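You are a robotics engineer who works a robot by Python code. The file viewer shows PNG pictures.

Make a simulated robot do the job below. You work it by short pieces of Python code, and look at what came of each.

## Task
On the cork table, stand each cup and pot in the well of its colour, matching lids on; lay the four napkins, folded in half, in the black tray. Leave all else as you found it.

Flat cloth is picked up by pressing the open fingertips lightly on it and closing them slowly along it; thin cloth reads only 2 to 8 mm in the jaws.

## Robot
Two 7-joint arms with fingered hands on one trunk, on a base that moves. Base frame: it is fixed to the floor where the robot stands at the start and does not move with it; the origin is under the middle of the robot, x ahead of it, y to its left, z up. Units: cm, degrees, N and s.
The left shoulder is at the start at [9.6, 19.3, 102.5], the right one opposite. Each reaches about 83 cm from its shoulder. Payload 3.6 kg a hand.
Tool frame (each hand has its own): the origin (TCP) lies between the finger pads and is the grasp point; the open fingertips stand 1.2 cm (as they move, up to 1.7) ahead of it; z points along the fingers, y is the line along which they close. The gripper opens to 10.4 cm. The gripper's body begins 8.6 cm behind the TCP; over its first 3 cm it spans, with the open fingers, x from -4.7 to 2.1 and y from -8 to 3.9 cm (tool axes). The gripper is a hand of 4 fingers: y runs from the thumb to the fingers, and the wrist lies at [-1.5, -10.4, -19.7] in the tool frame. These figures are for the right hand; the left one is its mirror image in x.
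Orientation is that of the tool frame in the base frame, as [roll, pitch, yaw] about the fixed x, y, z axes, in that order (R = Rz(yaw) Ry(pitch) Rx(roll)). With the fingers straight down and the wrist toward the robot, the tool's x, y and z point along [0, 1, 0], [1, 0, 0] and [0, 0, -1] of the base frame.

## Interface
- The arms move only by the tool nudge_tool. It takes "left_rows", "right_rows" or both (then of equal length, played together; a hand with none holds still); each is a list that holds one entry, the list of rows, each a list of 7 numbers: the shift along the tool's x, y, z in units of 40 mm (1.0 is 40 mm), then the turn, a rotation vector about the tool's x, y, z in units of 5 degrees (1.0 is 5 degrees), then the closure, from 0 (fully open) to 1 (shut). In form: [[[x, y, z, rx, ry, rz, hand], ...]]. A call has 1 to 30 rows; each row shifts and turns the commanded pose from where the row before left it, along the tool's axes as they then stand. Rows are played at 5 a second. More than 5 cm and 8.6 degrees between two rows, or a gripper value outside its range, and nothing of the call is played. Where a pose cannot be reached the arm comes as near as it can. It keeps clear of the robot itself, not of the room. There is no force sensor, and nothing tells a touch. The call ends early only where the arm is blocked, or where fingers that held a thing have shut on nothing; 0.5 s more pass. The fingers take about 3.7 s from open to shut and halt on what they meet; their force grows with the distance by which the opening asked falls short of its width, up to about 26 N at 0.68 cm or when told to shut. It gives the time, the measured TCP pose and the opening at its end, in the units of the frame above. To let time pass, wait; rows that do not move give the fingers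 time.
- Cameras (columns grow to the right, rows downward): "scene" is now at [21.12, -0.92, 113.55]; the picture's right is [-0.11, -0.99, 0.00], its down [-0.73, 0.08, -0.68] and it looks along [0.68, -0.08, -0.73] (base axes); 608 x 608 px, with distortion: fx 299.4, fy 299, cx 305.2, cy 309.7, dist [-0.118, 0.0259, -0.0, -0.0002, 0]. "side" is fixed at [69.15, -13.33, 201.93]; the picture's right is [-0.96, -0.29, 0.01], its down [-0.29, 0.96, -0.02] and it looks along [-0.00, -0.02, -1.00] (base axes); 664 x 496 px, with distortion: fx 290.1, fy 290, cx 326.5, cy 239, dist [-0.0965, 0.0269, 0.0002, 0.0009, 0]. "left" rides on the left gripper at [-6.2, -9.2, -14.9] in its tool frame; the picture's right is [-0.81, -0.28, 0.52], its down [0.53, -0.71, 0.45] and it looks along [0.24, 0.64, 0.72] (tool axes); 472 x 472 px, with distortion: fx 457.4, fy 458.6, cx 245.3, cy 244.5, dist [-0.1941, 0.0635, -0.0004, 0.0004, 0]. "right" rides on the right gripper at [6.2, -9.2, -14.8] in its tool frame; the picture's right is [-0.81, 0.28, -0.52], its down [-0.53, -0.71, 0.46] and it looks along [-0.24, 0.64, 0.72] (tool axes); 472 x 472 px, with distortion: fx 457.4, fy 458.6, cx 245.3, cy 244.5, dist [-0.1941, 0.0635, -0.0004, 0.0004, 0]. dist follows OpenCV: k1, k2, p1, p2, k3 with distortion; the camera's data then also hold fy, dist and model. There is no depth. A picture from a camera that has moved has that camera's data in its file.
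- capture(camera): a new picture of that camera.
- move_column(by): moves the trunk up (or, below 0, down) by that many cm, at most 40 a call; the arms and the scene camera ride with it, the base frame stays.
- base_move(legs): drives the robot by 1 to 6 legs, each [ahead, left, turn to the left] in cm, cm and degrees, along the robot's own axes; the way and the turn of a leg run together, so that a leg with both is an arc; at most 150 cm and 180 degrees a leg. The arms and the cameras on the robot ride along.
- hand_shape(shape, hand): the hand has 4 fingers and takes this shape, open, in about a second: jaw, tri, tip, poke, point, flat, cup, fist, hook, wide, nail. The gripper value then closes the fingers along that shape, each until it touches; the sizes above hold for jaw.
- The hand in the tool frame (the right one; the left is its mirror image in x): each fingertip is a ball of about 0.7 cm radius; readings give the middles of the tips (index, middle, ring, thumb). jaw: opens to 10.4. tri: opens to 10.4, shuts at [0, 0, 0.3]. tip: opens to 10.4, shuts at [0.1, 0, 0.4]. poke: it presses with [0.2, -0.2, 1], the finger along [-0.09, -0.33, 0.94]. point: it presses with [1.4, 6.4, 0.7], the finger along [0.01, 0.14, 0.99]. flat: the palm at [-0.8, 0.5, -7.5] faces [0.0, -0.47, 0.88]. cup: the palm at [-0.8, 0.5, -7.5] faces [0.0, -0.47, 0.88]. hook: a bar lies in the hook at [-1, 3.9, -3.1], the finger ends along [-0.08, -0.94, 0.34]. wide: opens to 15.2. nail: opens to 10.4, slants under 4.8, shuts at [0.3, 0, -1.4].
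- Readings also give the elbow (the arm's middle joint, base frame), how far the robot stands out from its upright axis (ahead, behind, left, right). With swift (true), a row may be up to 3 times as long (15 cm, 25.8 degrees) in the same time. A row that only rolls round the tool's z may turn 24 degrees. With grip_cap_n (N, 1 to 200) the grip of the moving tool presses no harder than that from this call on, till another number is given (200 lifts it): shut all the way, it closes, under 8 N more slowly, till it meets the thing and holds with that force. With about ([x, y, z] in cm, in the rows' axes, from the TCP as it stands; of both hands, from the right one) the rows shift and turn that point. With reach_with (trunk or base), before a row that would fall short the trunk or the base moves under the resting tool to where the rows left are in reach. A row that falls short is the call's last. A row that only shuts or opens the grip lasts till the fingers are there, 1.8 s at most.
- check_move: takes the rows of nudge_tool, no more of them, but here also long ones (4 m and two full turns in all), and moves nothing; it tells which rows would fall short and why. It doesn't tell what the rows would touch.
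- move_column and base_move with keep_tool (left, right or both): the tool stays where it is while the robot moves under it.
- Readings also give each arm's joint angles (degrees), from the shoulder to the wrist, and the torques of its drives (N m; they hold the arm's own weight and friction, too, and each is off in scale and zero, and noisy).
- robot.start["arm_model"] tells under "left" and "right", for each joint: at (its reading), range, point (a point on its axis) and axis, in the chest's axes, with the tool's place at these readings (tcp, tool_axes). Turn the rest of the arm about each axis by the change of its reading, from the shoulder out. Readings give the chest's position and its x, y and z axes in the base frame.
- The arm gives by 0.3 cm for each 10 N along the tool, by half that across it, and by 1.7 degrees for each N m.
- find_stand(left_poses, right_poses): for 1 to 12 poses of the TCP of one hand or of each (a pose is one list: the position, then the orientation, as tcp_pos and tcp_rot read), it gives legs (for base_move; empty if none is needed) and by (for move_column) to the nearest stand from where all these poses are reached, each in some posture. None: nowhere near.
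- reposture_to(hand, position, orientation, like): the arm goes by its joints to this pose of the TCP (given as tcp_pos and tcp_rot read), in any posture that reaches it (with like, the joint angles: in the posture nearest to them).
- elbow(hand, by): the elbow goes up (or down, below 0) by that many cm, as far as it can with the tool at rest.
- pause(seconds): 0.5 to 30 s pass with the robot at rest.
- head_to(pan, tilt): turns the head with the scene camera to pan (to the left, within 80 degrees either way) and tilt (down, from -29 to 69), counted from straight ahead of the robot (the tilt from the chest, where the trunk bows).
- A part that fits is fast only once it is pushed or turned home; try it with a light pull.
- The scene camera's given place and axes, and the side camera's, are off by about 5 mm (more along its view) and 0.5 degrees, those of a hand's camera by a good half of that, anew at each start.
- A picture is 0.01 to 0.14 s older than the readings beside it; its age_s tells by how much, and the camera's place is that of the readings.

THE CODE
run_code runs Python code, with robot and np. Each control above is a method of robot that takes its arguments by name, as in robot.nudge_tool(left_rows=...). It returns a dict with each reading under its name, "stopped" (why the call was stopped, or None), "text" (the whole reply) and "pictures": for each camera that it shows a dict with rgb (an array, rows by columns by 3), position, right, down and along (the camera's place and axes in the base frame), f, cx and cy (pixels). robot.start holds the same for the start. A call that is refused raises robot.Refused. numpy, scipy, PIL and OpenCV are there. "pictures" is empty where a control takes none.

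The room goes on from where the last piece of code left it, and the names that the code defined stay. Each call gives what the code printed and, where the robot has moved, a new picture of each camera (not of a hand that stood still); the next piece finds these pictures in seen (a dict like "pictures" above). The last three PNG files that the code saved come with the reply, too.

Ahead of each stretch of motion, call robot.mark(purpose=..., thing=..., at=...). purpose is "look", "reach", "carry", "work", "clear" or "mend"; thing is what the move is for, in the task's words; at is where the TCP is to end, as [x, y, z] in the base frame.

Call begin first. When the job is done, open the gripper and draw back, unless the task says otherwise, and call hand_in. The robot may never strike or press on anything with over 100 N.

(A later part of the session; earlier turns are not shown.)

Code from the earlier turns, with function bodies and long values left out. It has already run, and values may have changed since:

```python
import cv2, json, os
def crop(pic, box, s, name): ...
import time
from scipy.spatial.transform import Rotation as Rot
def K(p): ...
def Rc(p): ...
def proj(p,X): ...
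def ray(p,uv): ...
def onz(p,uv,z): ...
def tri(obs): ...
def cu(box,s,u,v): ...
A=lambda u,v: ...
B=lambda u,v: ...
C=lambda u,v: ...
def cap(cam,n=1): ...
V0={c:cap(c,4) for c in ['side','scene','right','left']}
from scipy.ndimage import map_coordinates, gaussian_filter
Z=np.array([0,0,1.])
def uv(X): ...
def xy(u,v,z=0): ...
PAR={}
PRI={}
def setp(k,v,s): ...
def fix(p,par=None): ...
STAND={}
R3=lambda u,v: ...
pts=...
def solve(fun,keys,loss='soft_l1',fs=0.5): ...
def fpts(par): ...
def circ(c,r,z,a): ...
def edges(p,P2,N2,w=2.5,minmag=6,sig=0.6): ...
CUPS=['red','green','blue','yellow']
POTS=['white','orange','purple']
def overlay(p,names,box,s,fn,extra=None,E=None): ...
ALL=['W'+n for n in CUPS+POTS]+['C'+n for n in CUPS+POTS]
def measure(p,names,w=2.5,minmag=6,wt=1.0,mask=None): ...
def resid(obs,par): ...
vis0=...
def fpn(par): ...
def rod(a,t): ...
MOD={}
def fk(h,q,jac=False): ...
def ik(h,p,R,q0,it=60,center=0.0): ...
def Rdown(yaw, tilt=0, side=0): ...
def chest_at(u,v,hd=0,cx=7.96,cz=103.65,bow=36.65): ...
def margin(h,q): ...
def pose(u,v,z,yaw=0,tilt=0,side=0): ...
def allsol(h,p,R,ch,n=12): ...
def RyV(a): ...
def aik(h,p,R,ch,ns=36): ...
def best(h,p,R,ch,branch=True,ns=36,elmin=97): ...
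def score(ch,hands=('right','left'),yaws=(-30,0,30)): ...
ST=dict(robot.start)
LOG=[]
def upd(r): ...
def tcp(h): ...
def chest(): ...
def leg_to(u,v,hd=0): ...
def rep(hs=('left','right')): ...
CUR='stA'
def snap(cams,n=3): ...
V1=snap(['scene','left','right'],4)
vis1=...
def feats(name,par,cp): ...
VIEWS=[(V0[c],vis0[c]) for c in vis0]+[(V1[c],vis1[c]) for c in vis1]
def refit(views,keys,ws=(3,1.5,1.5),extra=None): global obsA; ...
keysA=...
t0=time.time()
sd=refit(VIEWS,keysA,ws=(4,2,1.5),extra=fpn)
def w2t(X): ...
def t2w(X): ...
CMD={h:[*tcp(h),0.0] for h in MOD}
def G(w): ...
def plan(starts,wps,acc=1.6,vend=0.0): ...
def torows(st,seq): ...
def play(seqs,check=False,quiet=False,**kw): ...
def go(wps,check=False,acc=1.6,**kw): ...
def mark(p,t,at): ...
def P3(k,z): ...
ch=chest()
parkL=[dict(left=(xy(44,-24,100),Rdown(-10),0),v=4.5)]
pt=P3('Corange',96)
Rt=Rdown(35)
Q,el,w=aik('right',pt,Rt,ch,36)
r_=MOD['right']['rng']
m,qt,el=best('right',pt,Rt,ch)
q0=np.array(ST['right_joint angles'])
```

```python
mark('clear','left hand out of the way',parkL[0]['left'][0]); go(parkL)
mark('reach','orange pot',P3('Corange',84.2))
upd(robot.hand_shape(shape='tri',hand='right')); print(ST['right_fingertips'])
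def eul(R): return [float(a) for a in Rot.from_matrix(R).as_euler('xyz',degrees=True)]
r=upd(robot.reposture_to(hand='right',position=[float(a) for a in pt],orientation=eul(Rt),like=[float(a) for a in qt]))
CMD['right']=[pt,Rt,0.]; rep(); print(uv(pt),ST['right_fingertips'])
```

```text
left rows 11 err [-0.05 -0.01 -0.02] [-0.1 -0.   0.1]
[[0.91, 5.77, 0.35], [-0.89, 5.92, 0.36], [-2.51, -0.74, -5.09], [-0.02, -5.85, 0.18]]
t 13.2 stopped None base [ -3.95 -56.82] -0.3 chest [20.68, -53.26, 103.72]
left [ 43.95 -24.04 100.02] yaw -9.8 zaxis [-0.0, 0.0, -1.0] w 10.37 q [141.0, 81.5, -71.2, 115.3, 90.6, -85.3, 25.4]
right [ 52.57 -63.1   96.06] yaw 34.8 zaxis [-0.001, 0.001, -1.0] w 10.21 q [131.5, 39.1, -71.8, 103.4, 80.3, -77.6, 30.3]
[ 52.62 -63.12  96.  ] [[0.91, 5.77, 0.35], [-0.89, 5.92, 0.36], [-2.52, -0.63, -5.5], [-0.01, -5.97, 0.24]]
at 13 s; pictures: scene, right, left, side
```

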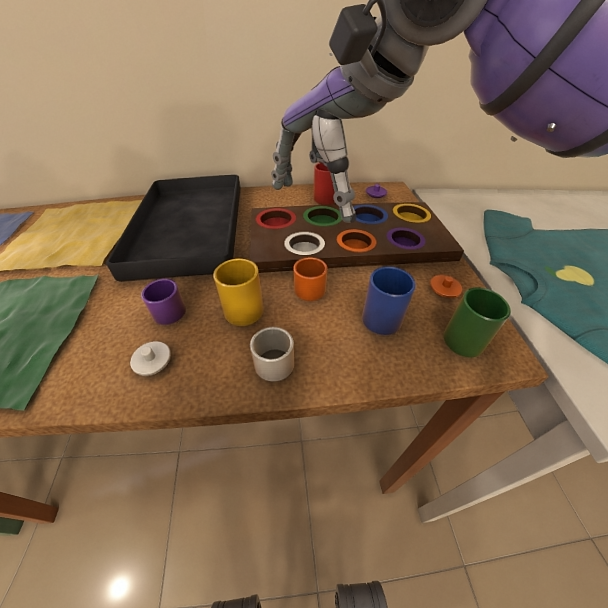

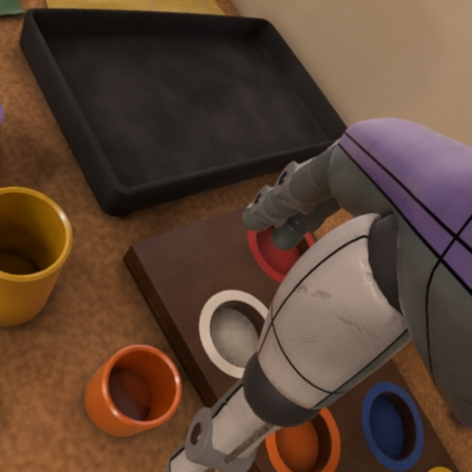

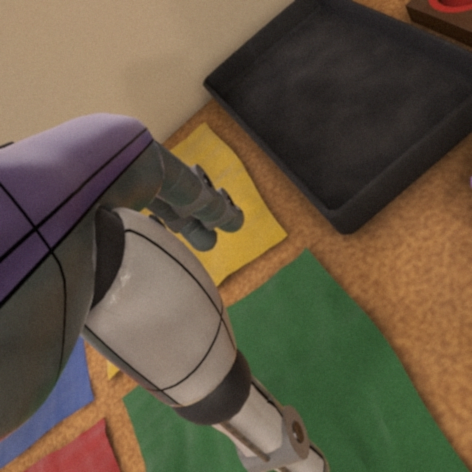

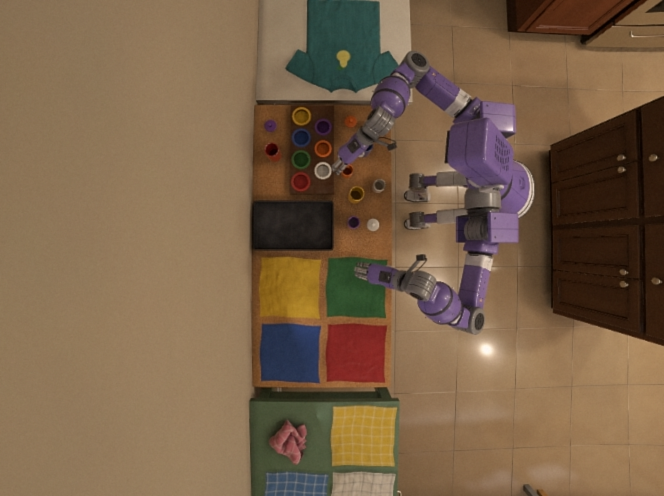

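```python
V2=snap(['scene','right'],4)
def tips(h): p,R=tcp(h); return np.array([t2w(p+R@np.array(t)) for t in ST[h+'_fingertips']])
def ball(c,cp,r=.7,n=16):
    d=c-cp; d/=np.linalg.norm(d); a=np.cross(d,[0,0,1.]); a/=np.linalg.norm(a); b=np.cross(d,a); t=np.linspace(0,2*np.pi,n,endpoint=False)
    return c+r*(np.cos(t)[:,None]*a+np.sin(t)[:,None]*b)
def tipballs(p,h='right'): return np.vstack([ball(c,fix(p)['position']) for c in tips(h)])
overlay(V2['right'],['Corange','Cyellow','Wwhite','Wred','Wblue','Worange'],(0,160,472,472),3,'a.png',extra=tipballs(V2['right']))
overlay(V2['scene'],ALL,(240,130,480,320),5,'b.png',extra=tipballs(V2['scene']))
```

```text
at 13 s; pictures: a.png, b.png
```

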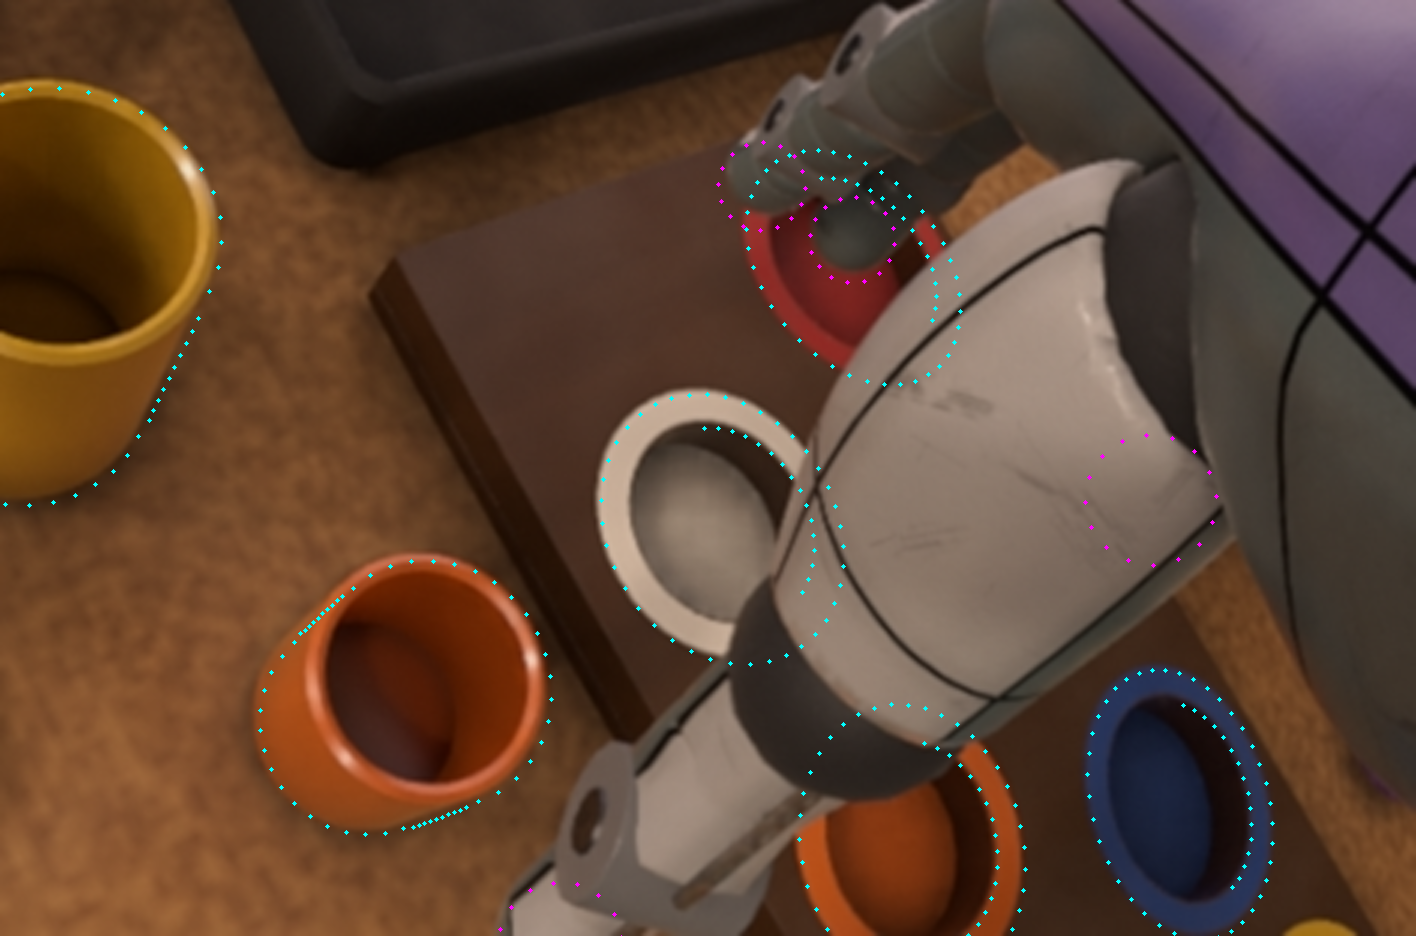

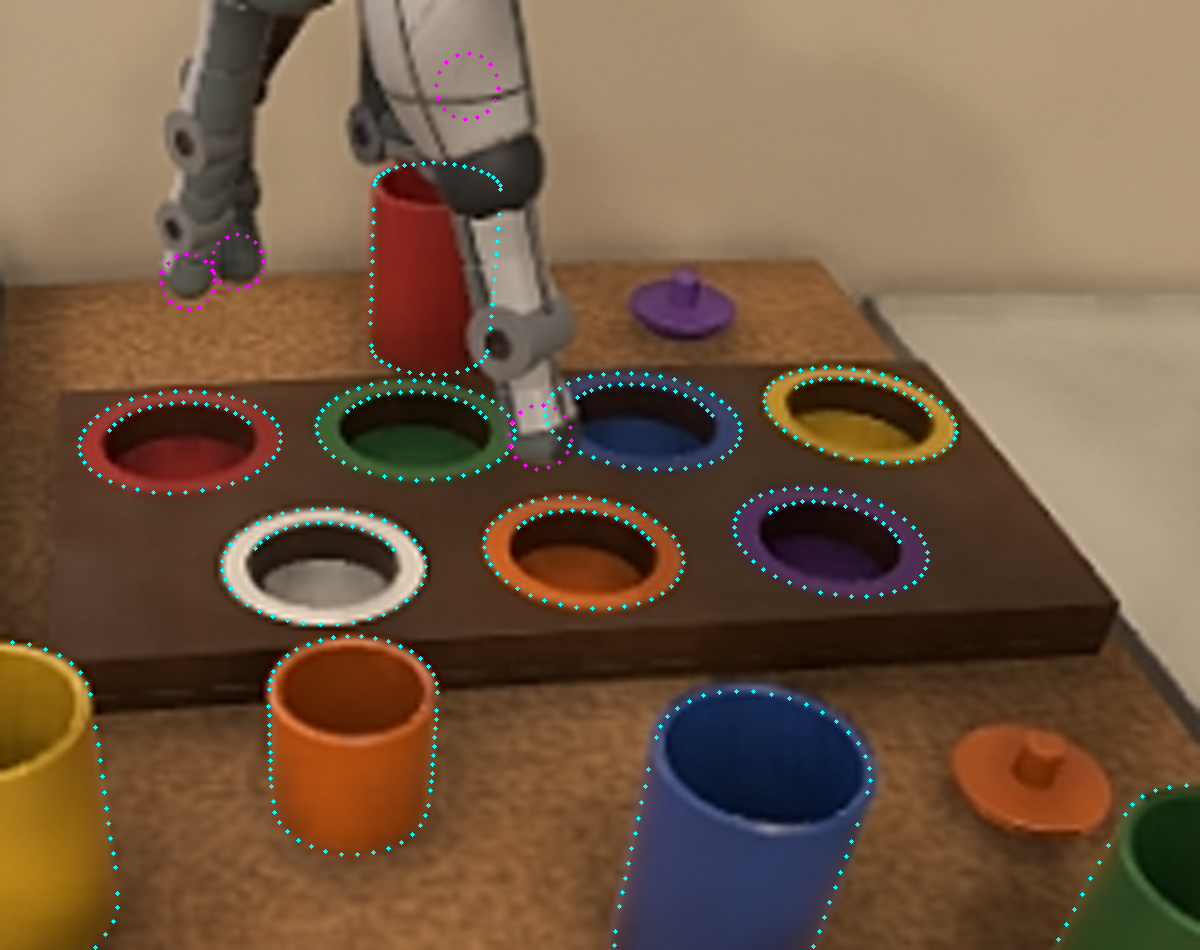

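```python
class Tr(dict):
    def __init__(s,d): super().__init__(d); s.used=set()
    def __getitem__(s,k): s.used.add(k); return super().__getitem__(k)
_vid=[0]
def fix(p,par=None):
    par=PAR if par is None else par
    d=par['cam_'+p['cam']]
    if 'vk' in p: d=d+par[p['vk']]
    if '_R' not in p: p['_R']=Rc(p)
    R=p['_R']; q={k:p[k] for k in('f','fy','cx','cy','dist')}
    pos=p['position']+d[:3]@R; a=np.radians(d[3:]); n=np.linalg.norm(a)
    R2=(rod(a/n,n).T@R) if n>0 else R
    st=p.get('stand')
    if st is not None:
        b=par[st]; Rz=rod([0,0,1],np.radians(b[2])); c0=np.array([*STAND[st][:2],0]); pos=Rz@(pos-c0)+c0+[b[0],b[1],0]; R2=R2@Rz.T
    q['position']=pos; q['right'],q['down'],q['along']=R2; q['_R']=R2
    return q
_Rc=Rc
def Rc(p):
    if '_R' in p: return p['_R']
    R=np.array([p['right'],p['down'],p['along']],float); U_,_,Vt=np.linalg.svd(R); return U_@Vt
def addvk(p):
    if 'vk' not in p and p['cam']!='side':
        _vid[0]+=1; p['vk']='v%d'%_vid[0]; setp(p['vk'],[0]*6,[.06]*3+[.08]*3)
    return p
def edges(p,P2,N2,w=2.5,minmag=6,sig=0.6,outer=False):
    if p.get('_sig')!=sig or '_sp' not in p:
        from scipy.ndimage import spline_filter
        p['_sp']=np.stack([spline_filter(gaussian_filter(np.asarray(p['rgb'])[...,i].astype(float),sig),3,mode='nearest') for i in range(3)]); p['_sig']=sig
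    s=np.arange(-w-.5,w+.51,.125); H,W=p['_sp'].shape[1:]
    Q=P2[:,None]+s[None,:,None]*N2[:,None]
    prof=np.stack([map_coordinates(p['_sp'][i],[Q[...,1],Q[...,0]],order=3,mode='nearest',prefilter=False) for i in range(3)],-1)
    dg=prof[:,8:]-prof[:,:-8]; mid=(prof[:,8:]+prof[:,:-8])/2; mid/=np.linalg.norm(mid,axis=2,keepdims=True)+1e-6
    lum=(dg*mid).sum(2); g=np.sqrt(np.maximum((dg**2).sum(2)-(0.85 if outer else 0)*lum**2,0)); sg=s[4:-4]
    j=g.argmax(1); ok=(j>0)&(j<len(sg)-1)&(g.max(1)>(minmag*.5 if outer else minmag))&(P2[:,0]>3)&(P2[:,1]>3)&(P2[:,0]<W-4)&(P2[:,1]<H-4)
    return P2+sg[j][:,None]*N2, ok
def measure(p,names,w=2.5,minmag=6,wt=1.0,mask=None):
    f=fix(p); out=[]
    for n in names:
        for fun,T in feats(n,PAR,f['position']):
            X=fun(PAR)
            if ((X-f['position'])@f['along']).min()<3: continue
            P2=proj(f,X); t=proj(f,X+0.01*T)-P2; t/=np.linalg.norm(t,axis=1,keepdims=True); N=np.c_[-t[:,1],t[:,0]]
            if not np.all(np.isfinite(P2)) or np.abs(P2).max()>3000: continue
            E,ok=edges(p,P2,N,w,minmag,outer=(n[0] in 'CL' and 'white' not in n))
            if mask is not None: ok&=mask(P2,X,n)
            if ok.sum(): out.append((p,fun,E,N,ok*wt,n))
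    return out
def gn(obs,keys,extra=None,it=4,fs=.5):
    keys=list(dict.fromkeys(keys)); idx={}; n=0
    for k in keys: idx[k]=n; n+=len(PAR[k])
    blocks=[(lambda par,o=o:(((proj(fix(o[0],par),o[1](par))-o[2])*o[3]).sum(1)*o[4])[o[4]>0],True) for o in obs]
    if extra: blocks+=[(e,False) for e in extra]
    for _ in range(it):
        H=np.zeros((n,n)); g=np.zeros(n)
        for f,rob in blocks:
            tr=Tr(PAR); r=f(tr); ks=[k for k in tr.used if k in idx]
            if not ks: continue
            cols=[];J=[]
            for k in ks:
                o=PAR[k]
                for i in range(len(o)):
                    x=o.copy(); x[i]+=1e-4; PAR[k]=x; J.append((f(PAR)-r)/1e-4); cols.append(idx[k]+i)
                PAR[k]=o
            J=np.array(J).T; w=1/(1+(r/fs)**2) if rob else np.ones(len(r))
            H[np.ix_(cols,cols)]+=J.T@(J*w[:,None]); g[cols]+=J.T@(r*w)
        for k in keys:
            s=slice(idx[k],idx[k]+len(PAR[k]))
            if k in PRI: H[s,s]+=np.diag(1/PRI[k][1]**2); g[s]+=(PAR[k]-PRI[k][0])/PRI[k][1]**2
            else: H[s,s]+=np.eye(len(PAR[k]))*.05
        cov=np.linalg.inv(H); d=-cov@g
        for k in keys: PAR[k]=PAR[k]+d[idx[k]:idx[k]+len(PAR[k])]
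    sd=np.sqrt(np.diag(cov)); return {k:sd[idx[k]:idx[k]+len(PAR[k])] for k in keys}
def refit(views,keys,ws=(3,1.5,1.5),extra=None):
    global obsA
    for v in views: addvk(v[0])
    keys=list(keys)+[v[0]['vk'] for v in views if 'vk' in v[0]]
    for w in ws:
        obsA=sum([measure(v[0],v[1],w=w,mask=v[2] if len(v)>2 else None) for v in views],[])
        sd=gn(obsA,keys,extra,it=3,fs=max(.5,w/4))
    r=resid(obsA,PAR); print('res',np.std(r).round(2),np.median(np.abs(r)).round(2),len(r)); return sd
def polymask(*polys):
    def m(P2,X,n): return np.array([all(cv2.pointPolygonTest(np.array(pl,np.float32),(float(a),float(b)),False)<0 for pl in polys) for a,b in P2])
    return m
HANDOPEN=polymask([(160,480),(185,410),(240,365),(270,290),(290,255),(262,250),(236,220),(290,155),(335,135),(360,110),(480,110),(480,440),(440,410),(410,350),(325,412),(270,432),(255,480)])
VIEWS+=[(V2['right'],['Corange','Cyellow','Wwhite','Wblue','Worange'],HANDOPEN),(V2['scene'],[n for n in ALL if n!='Cred'])]
t0=time.time(); sd=refit(VIEWS,keysA,ws=(3,1.5,1.5),extra=[fpn])
for k in keysA[:36]: print(k,PAR[k],sd[k], uv([*PAR[k],0])[:2] if k[0] in 'WC' else '')
print(time.time()-t0)
a=np.linspace(0,2*np.pi,40)
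ex=np.vstack([circ(PAR['W'+n],PAR['ws_'+n][1],PAR['board'][0]-1.8,a) for n in ['white','blue','orange']])
overlay(V2['right'],['Corange','Cyellow','Wwhite','Wred','Wblue','Worange'],(0,160,472,472),3,'a.png',extra=ex)
overlay(V2['scene'],ALL,(240,130,480,320),5,'b.png',extra=ex)
```

```text
res 0.4 0.13 3612
cam_side [ 0.04  0.12 -0.22 -0.43  0.2  -0.27] [0.31 0.29 0.32 0.14 0.16 0.14] 
cam_scene [ 0.26 -0.16  1.27  0.17  0.06 -0.46] [0.13 0.14 0.19 0.08 0.1  0.1 ] 
cam_right [ 0.09  0.14 -0.12 -0.2   0.1   0.13] [0.14 0.13 0.2  0.09 0.1  0.1 ] 
cam_left [-0.22  0.2  -0.04 -0.09  0.07  0.06] [0.14 0.13 0.2  0.11 0.12 0.11] 
stA [0.04 0.02 0.04] [0.13 0.18 0.08] 
Wred [ 85.79 -34.82] [0.29 0.19] [ 71.78 -58.48]
Wgreen [ 88.52 -43.81] [0.3  0.21] [ 71.75 -67.87]
Wblue [ 91.24 -52.76] [0.31 0.23] [ 71.72 -77.23]
Wyellow [ 94.   -61.74] [0.33 0.25] [ 71.72 -86.62]
Wwhite [ 78.36 -42.03] [0.27 0.19] [ 62.56 -63.19]
Worange [ 81.1  -50.99] [0.28 0.21] [ 62.54 -72.56]
Wpurple [ 83.85 -59.97] [0.3  0.23] [ 62.54 -81.95]
Cred [100.11 -42.85] [0.34 0.22] [ 83.11 -70.36]
Cgreen [ 62.87 -67.66] [0.25 0.23] [ 40.22 -83.14]
Cblue [ 64.63 -56.07] [0.24 0.2 ] [ 45.31 -72.58]
Cyellow [ 62.4  -35.99] [0.22 0.16] [ 49.08 -52.73]
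Cwhite [ 54.32 -42.81] [0.21 0.17] [ 39.35 -56.87]
Corange [ 68.75 -44.74] [0.24 0.18] [ 52.58 -62.96]
Cpurple [ 59.9  -24.96] [0.21 0.15] [ 49.92 -41.45]
board [82.6] [0.23] 
table [80.38] [0.24] 
bev [0.05] [0.01] 
s_red [2.75 7.62] [0.02 0.06] 
s_green [2.8  7.69] [0.02 0.07] 
s_blue [2.8  7.69] [0.02 0.06] 
s_yellow [2.87 7.66] [0.02 0.05] 
s_white [2.49 4.61] [0.01 0.06] 
s_orange [2.46 4.74] [0.02 0.06] 
s_purple [2.36 4.44] [0.01 0.05] 
ws_red [3.96 2.99] [0.02 0.04] 
ws_green [3.97 3.  ] [0.02 0.03] 
ws_blue [3.97 2.99] [0.02 0.03] 
ws_yellow [3.97 3.03] [0.02 0.04] 
ws_white [3.58 2.66] [0.02 0.02] 
ws_orange [3.57 2.64] [0.02 0.02] 
ws_purple [3.56 2.6 ] [0.02 0.04] 
2.7072577476501465
at 13 s; pictures: a.png, b.png
```

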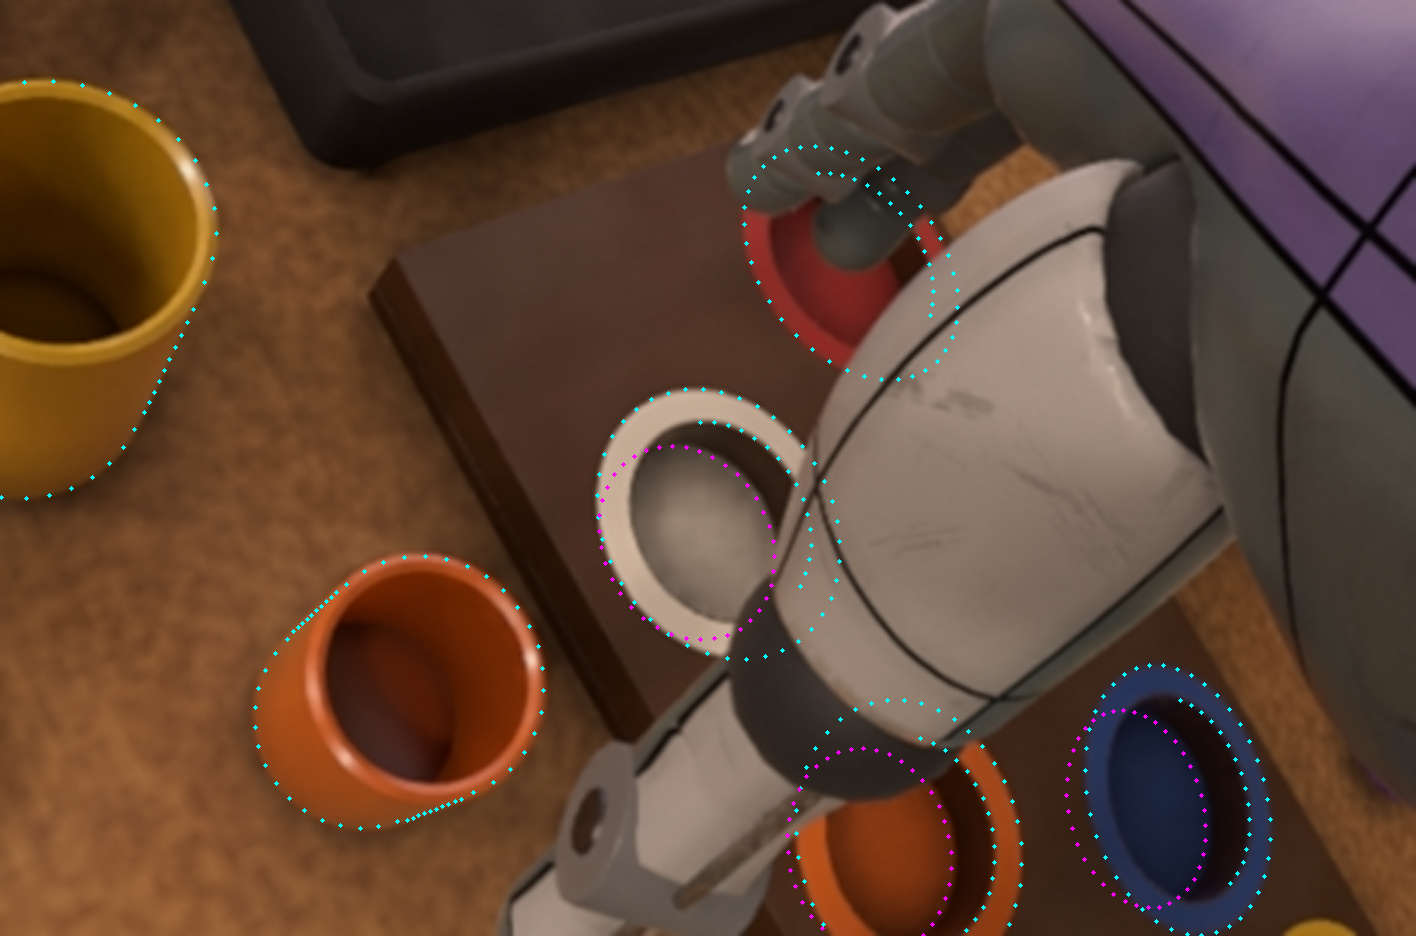

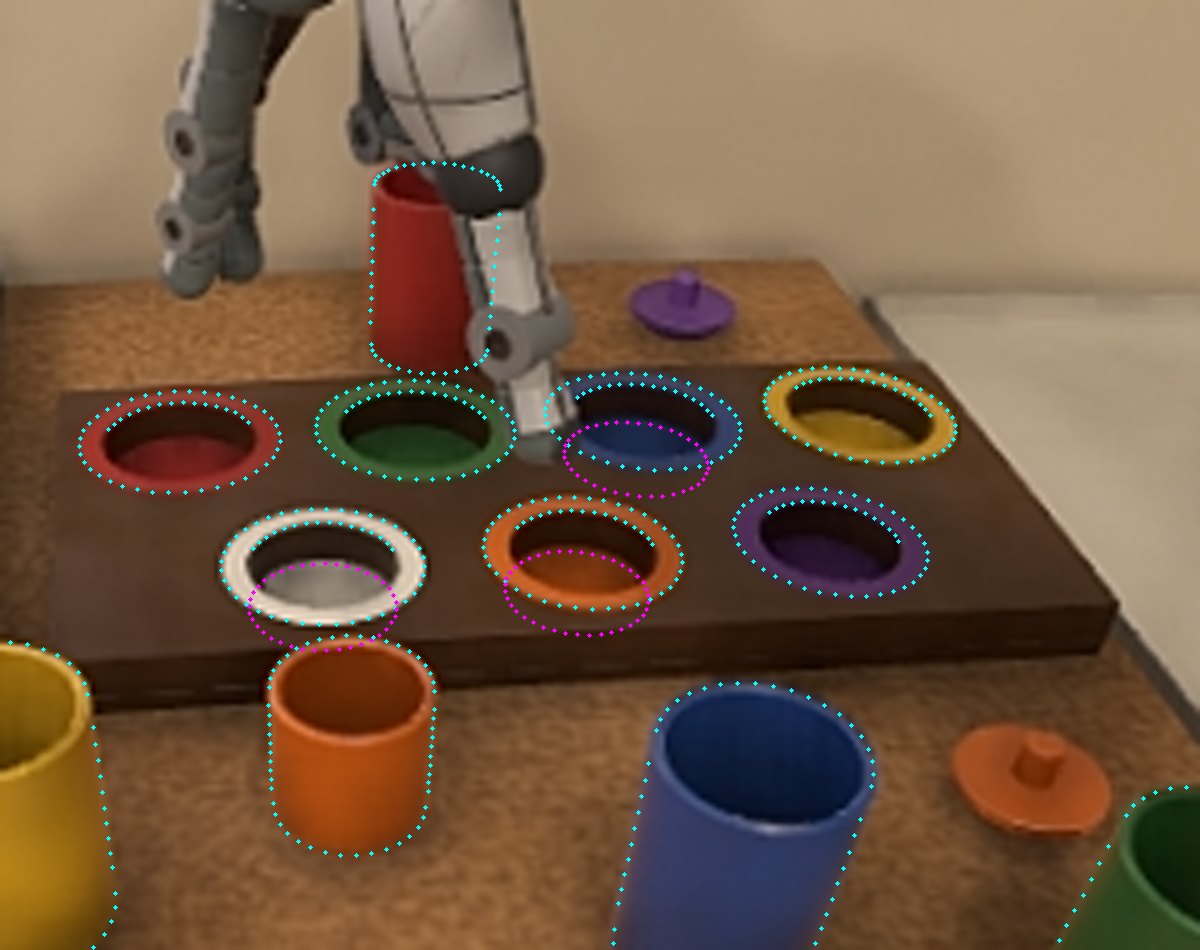

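```python
def shut(hs,cap,g=1.0,n=1):
    for h in hs: pass
    r=play({h:[(CMD[h][0],CMD[h][1],g)]*n for h in hs},grip_cap_n=cap)
    for h in hs: print(h,'width',ST[h+'_gripper_width'],ST[h+'_fingertips'])
    return r
pg=P3('Corange',84.4)
mark('reach','orange pot',pg)
go([dict(right=(pg+[0,0,3],Rdown(35),G(7.2)),v=2.5,b=1),dict(right=(pg,None,None),v=1.5)])
print(ST['right_gripper_width'],ST['right_fingertips'])
shut(['right'],10); rep(['right'])
```

```text
right rows 7 err [-0.01 -0.04 -0.04] [ 0.1  0.1 -0.2]
7.04 [[0.84, 4.28, 0.41], [-0.91, 4.29, 0.45], [-2.52, -0.63, -5.5], [0.0, -4.36, 0.23]]
right rows 1 err [ 0.01 -0.05 -0.01] [ 0.1  0.1 -0.2]
right width 0.0 [[0.82, 0.24, 0.39], [-0.78, 0.32, 0.43], [-2.49, -0.71, -5.61], [0.07, -0.75, 0.23]]
t 18.2 stopped None base [ -3.95 -56.82] -0.3 chest [20.71, -53.26, 103.6]
right [ 52.55 -63.06  84.39] yaw 34.8 zaxis [-0.001, 0.001, -1.0] w 0.0 q [119.6, 42.1, -78.0, 109.0, 67.7, -67.0, 33.8]
at 18 s; pictures: scene, right, side
```

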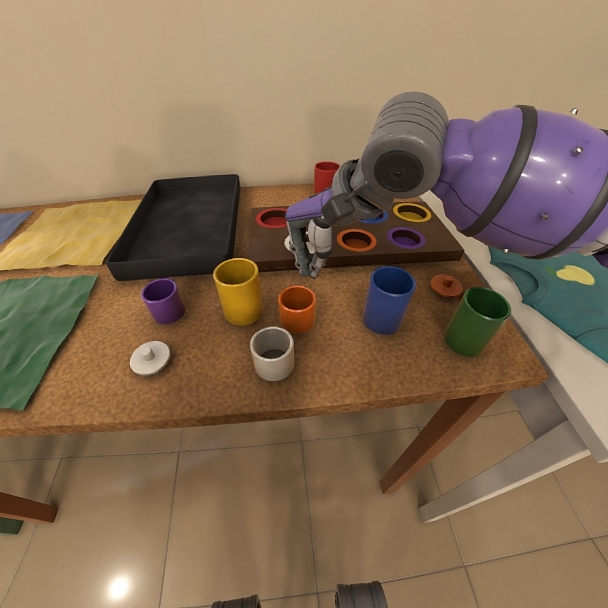

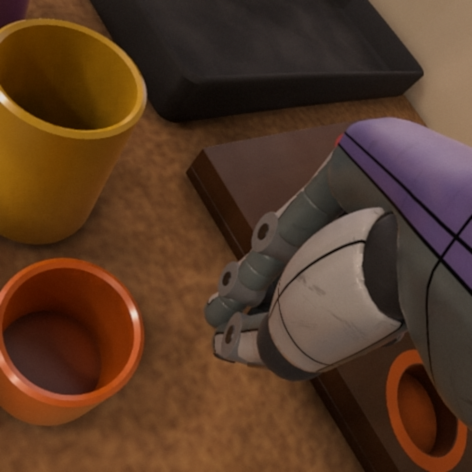

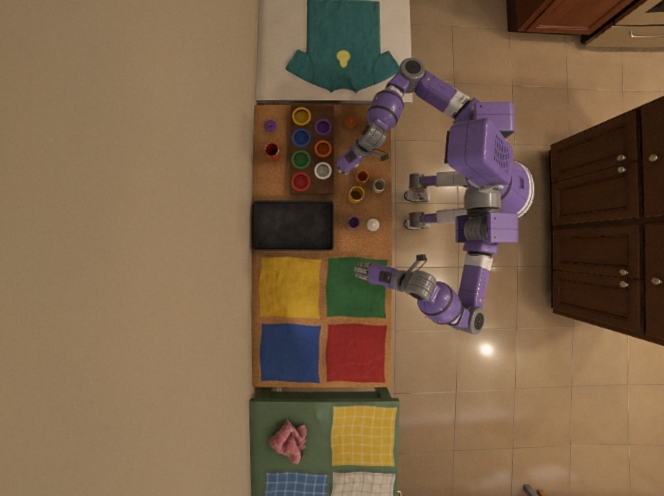

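```python
V3=snap(['scene','right','side'],3)
PAR['Corange#0']=PAR['Corange'].copy()
VIEWS=[(v[0],[n if n!='Corange' else 'Corange#0' for n in v[1]],*v[2:]) for v in VIEWS]
keysA=[k if k!='Corange' else 'Corange#0' for k in keysA]
PAR['Corange']=onz(fix(V3['scene']),(297,298),85.05)[0][:2]
sd=refit([(V3['scene'],['Corange','Cwhite','Cyellow','Cblue']),(V3['right'],['Corange','Cyellow'])],['Corange'],ws=(5,3,1.5))
print(uv([*PAR['Corange'],0]))
overlay(V3['right'],['Corange','Cyellow','Worange'],(0,0,472,472),2,'a.png',extra=tipballs(V3['right']))
overlay(V3['scene'],ALL,(200,180,430,390),5,'b.png',extra=tipballs(V3['scene']))
print(LOG[-1])
```

```text
res 0.54 0.28 268
[ 46.29 -60.42   0.  ]
{'stopped': None, 'text': "t: 18.2\nleft_tcp_pos: [49.07, -10.07, 100.02]\nleft_tcp_rot: [-180.0, 0.0, 97.3]\nleft_gripper_width: 10.37\nleft_shape: jaw\nleft_fingertips: [[-0.54, 5.85, 0.27], [1.12, 5.83, 0.45], [2.82, 5.98, 0.04], [-0.02, -5.84, 0.22]]\nleft_joint angles: [141.2, 81.4, -71.1, 115.2, 90.6, -85.5, 25.4]\nleft_joint torques: [9.44, -2.97, 6.87, -3.17, -0.29, 0.51, -0.09]\nleft_elbow: [14.4, -3.2, 105.2]\nright_tcp_pos: [68.75, -44.85, 84.39]\nright_tcp_rot: [-180.0, -0.1, 141.9]\nright_gripper_width: 0.0\nright_shape: tri\nright_fingertips: [[0.82, 0.24, 0.39], [-0.78, 0.32, 0.43], [-2.49, -0.71, -5.61], [0.07, -0.75, 0.23]]\nright_joint angles: [119.6, 42.1, -78.0, 109.0, 67.7, -67.0, 33.8]\nright_joint torques: [15.42, 0.08, 6.79, 2.07, -0.11, 0.53, 0.01]\nright_elbow: [57.2, -82.0, 99.9]\nright joints allow a turn about the tool's z of: [160.0, -170.0]\ntrunk travel left (down, up): [-25.2, 28.4]\nrobot x, y, heading: [12.91, -55.48, 16.8]\nstands out: [62.0, 29.0, 56.0, 45.0]\nchest position: [20.71, -53.26, 103.6]\nchest axes: [[0.7674, 0.2331, -0.5973], [-0.2907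, 0.9568, 0.0], [0.5715, 0.1736, 0.802]]\nhead pan, tilt: [-6.4, 47.1]", 't': 18.2, 'left_tcp_pos': [49.07, -10.07, 100.02], 'left_tcp_rot': [-180.0, 0.0, 97.3], 'left_gripper_width': 10.37, 'left_shape': 'jaw', 'left_fingertips': [[-0.54, 5.85, 0.27], [1.12, 5.83, 0.45], [2.82, 5.98, 0.04], [-0.02, -5.84, 0.22]], 'left_joint angles': [141.2, 81.4, -71.1, 115.2, 90.6, -85.5, 25.4], 'left_joint torques': [9.44, -2.97, 6.87, -3.17, -0.29, 0.51, -0.09], 'left_elbow': [14.4, -3.2, 105.2], 'right_tcp_pos': [68.75, -44.85, 84.39], 'right_tcp_rot': [-180.0, -0.1, 141.9], 'right_gripper_width': 0.0, 'right_shape': 'tri', 'right_fingertips': [[0.82, 0.24, 0.39], [-0.78, 0.32, 0.43], [-2.49, -0.71, -5.61], [0.07, -0.75, 0.23]], 'right_joint angles': [119.6, 42.1, -78.0, 109.0, 67.7, -67.0, 33.8], 'right_joint torques': [15.42, 0.08, 6.79, 2.07, -0.11, 0.53, 0.01], 'right_elbow': [57.2, -82.0, 99.9], "right joints allow a turn about the tool's z of": [160.0, -170.0], 'trunk travel left (down, up)': [-25.2, 28.4], 'robot x, y, heading': [12.91, -55.48, 16.8], 'stands out': [62.0, 29.0, 56.0, 45.0], 'chest position': [20.71, -53.26, 103.6], 'chest axes': [[0.7674, 0.2331, -0.5973], [-0.2907, 0.9568, 0.0], [0.5715, 0.1736, 0.802]], 'head pan, tilt': [-6.4, 47.1]}
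at 18 s; pictures: a.png, b.png
```

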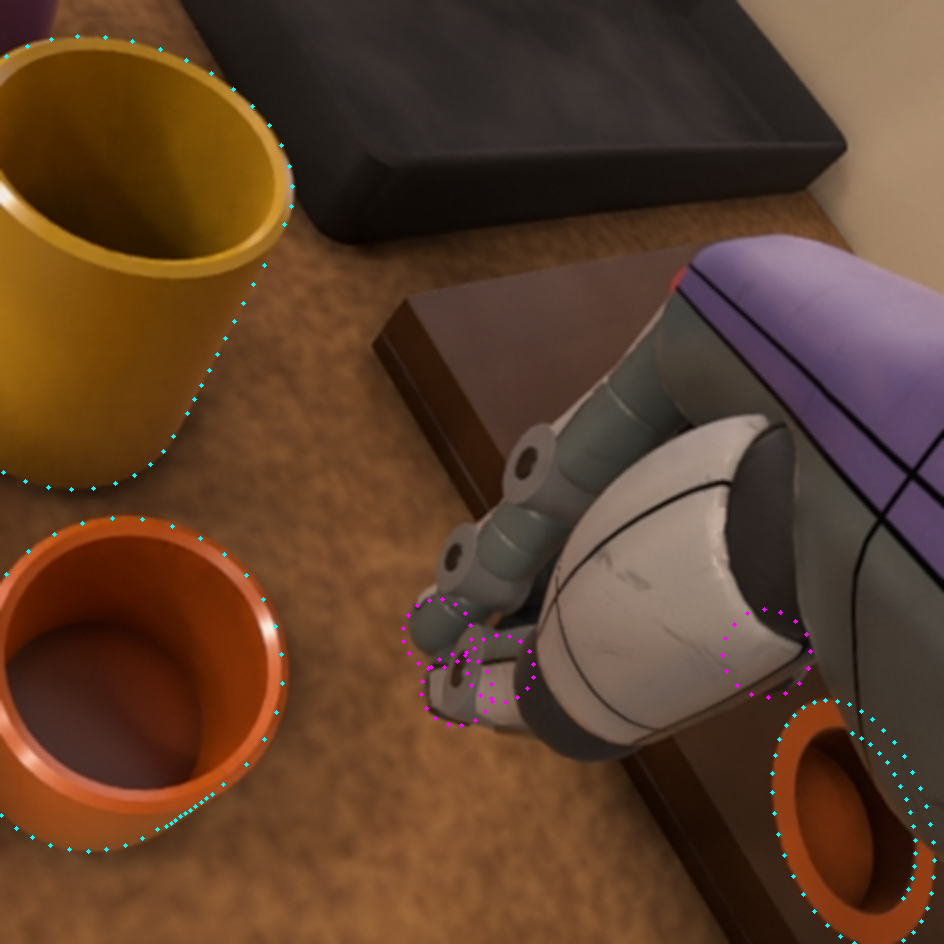

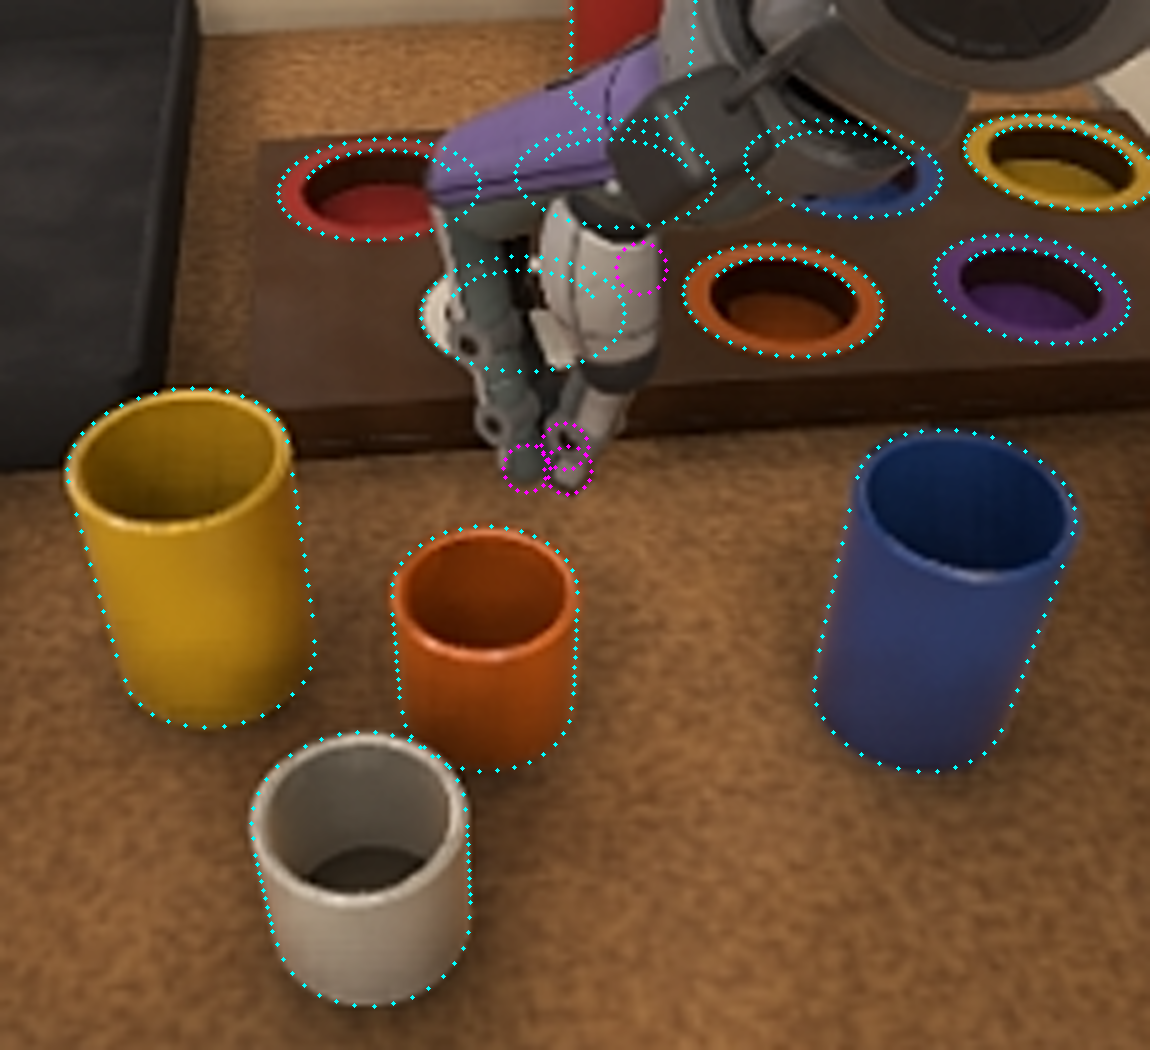

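```python
pg=P3('Corange',84.2); p0=CMD['right'][0]
mark('mend','orange pot',pg)
wp=[dict(right=(p0+[0,0,5],Rdown(32),G(2.6)),v=1.2,b=2),dict(right=(pg+[0,0,5],Rdown(20),G(6.2)),v=1.2,b=2),dict(right=(pg+[0,0,2.5],None,G(7.2)),v=1.0),dict(right=(pg,None,None),v=1.2)]
go(wp)
print(ST['right_gripper_width'],ST['right_fingertips'])
V4=snap(['right','scene'],3)
overlay(V4['right'],['Corange','Cyellow'],(0,150,400,472),3,'a.png',extra=tipballs(V4['right']))
overlay(V4['scene'],['Corange'],(240,240,360,350),8,'b.png',extra=tipballs(V4['scene']))
```

```text
right rows 15 err [ 0.01 -0.03 -0.03] [0.2 0.1 0.2]
7.23 [[0.92, 4.3, 0.38], [-0.91, 4.31, 0.46], [-2.48, -0.72, -5.48], [-0.04, -4.41, 0.29]]
at 22 s; pictures: scene, right, side, a.png, b.png
```

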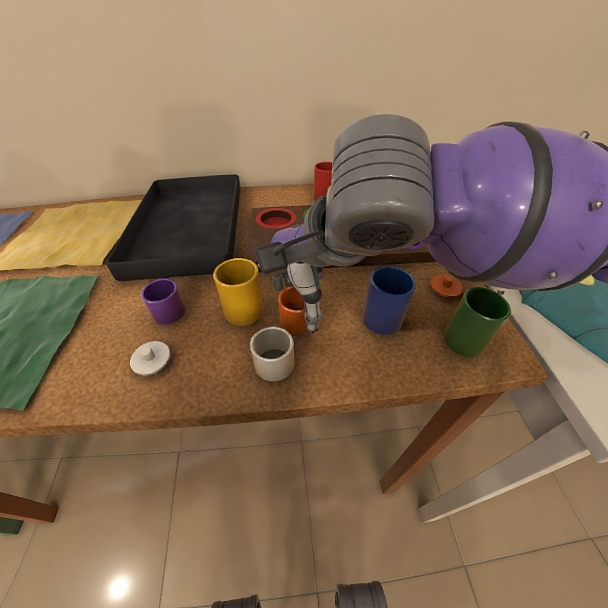

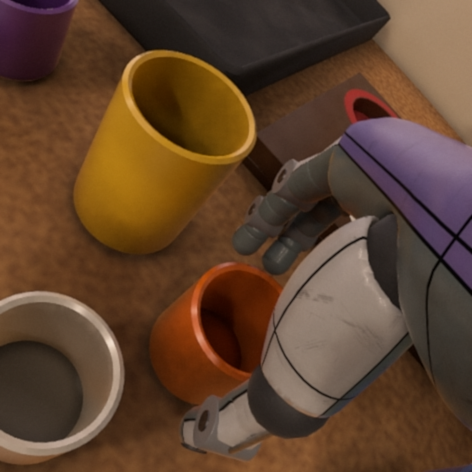

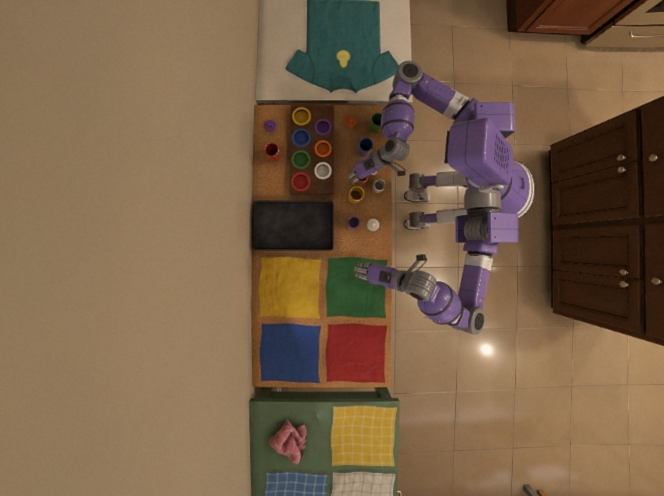

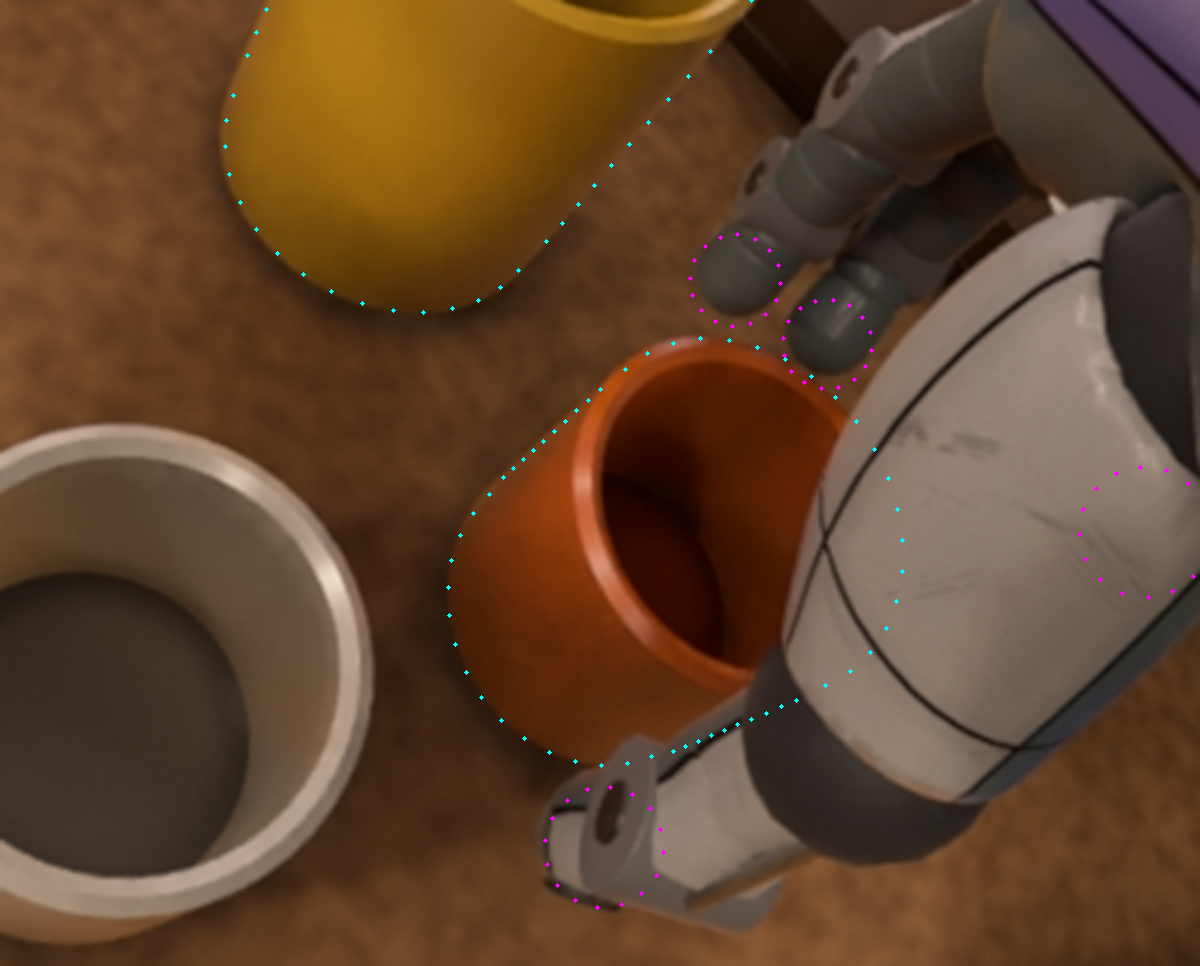

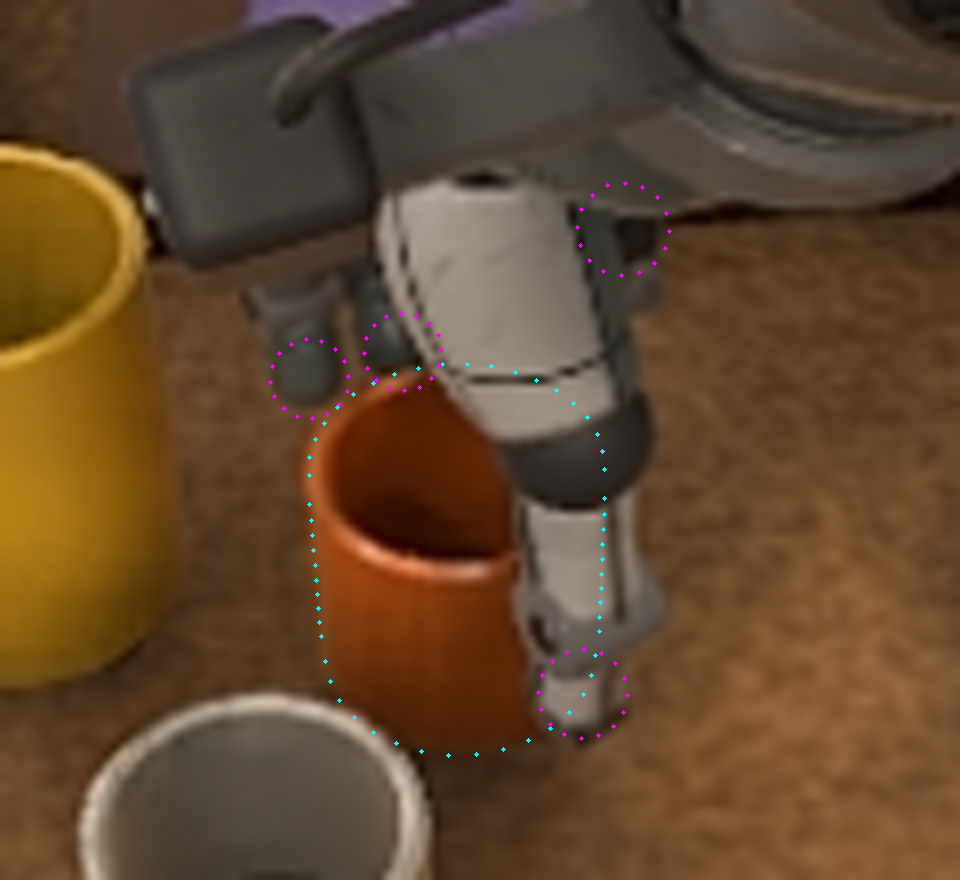

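```python
def close_to(hs,w,cap,rate=.5,hold=1):
    g0=CMD[hs[0]][2]; g1=G(w); n=max(1,int(np.ceil(abs(g1-g0)*10.4/rate)))
    gs=list(np.linspace(g0,g1,n+1)[1:])+[g1]*hold
    r=play({h:[(CMD[h][0],CMD[h][1],float(g)) for g in gs] for h in hs},grip_cap_n=cap,quiet=True)
    for h in hs: print(h,'t',ST['t'],'width',ST[h+'_gripper_width'],ST[h+'_fingertips'])
    return r
mark('reach','orange pot',pg)
close_to(['right'],4.4,4)
V4=snap(['right'],3)
overlay(V4['right'],['Corange'],(100,200,400,472),4,'a.png',extra=tipballs(V4['right']))
```

```text
right t 24.3 width 4.54 [[0.92, 3.07, 0.4], [-0.93, 3.02, 0.37], [-2.53, -0.68, -6.09], [0.06, -3.02, 0.26]]
at 24 s; pictures: scene, right, side, a.png
```

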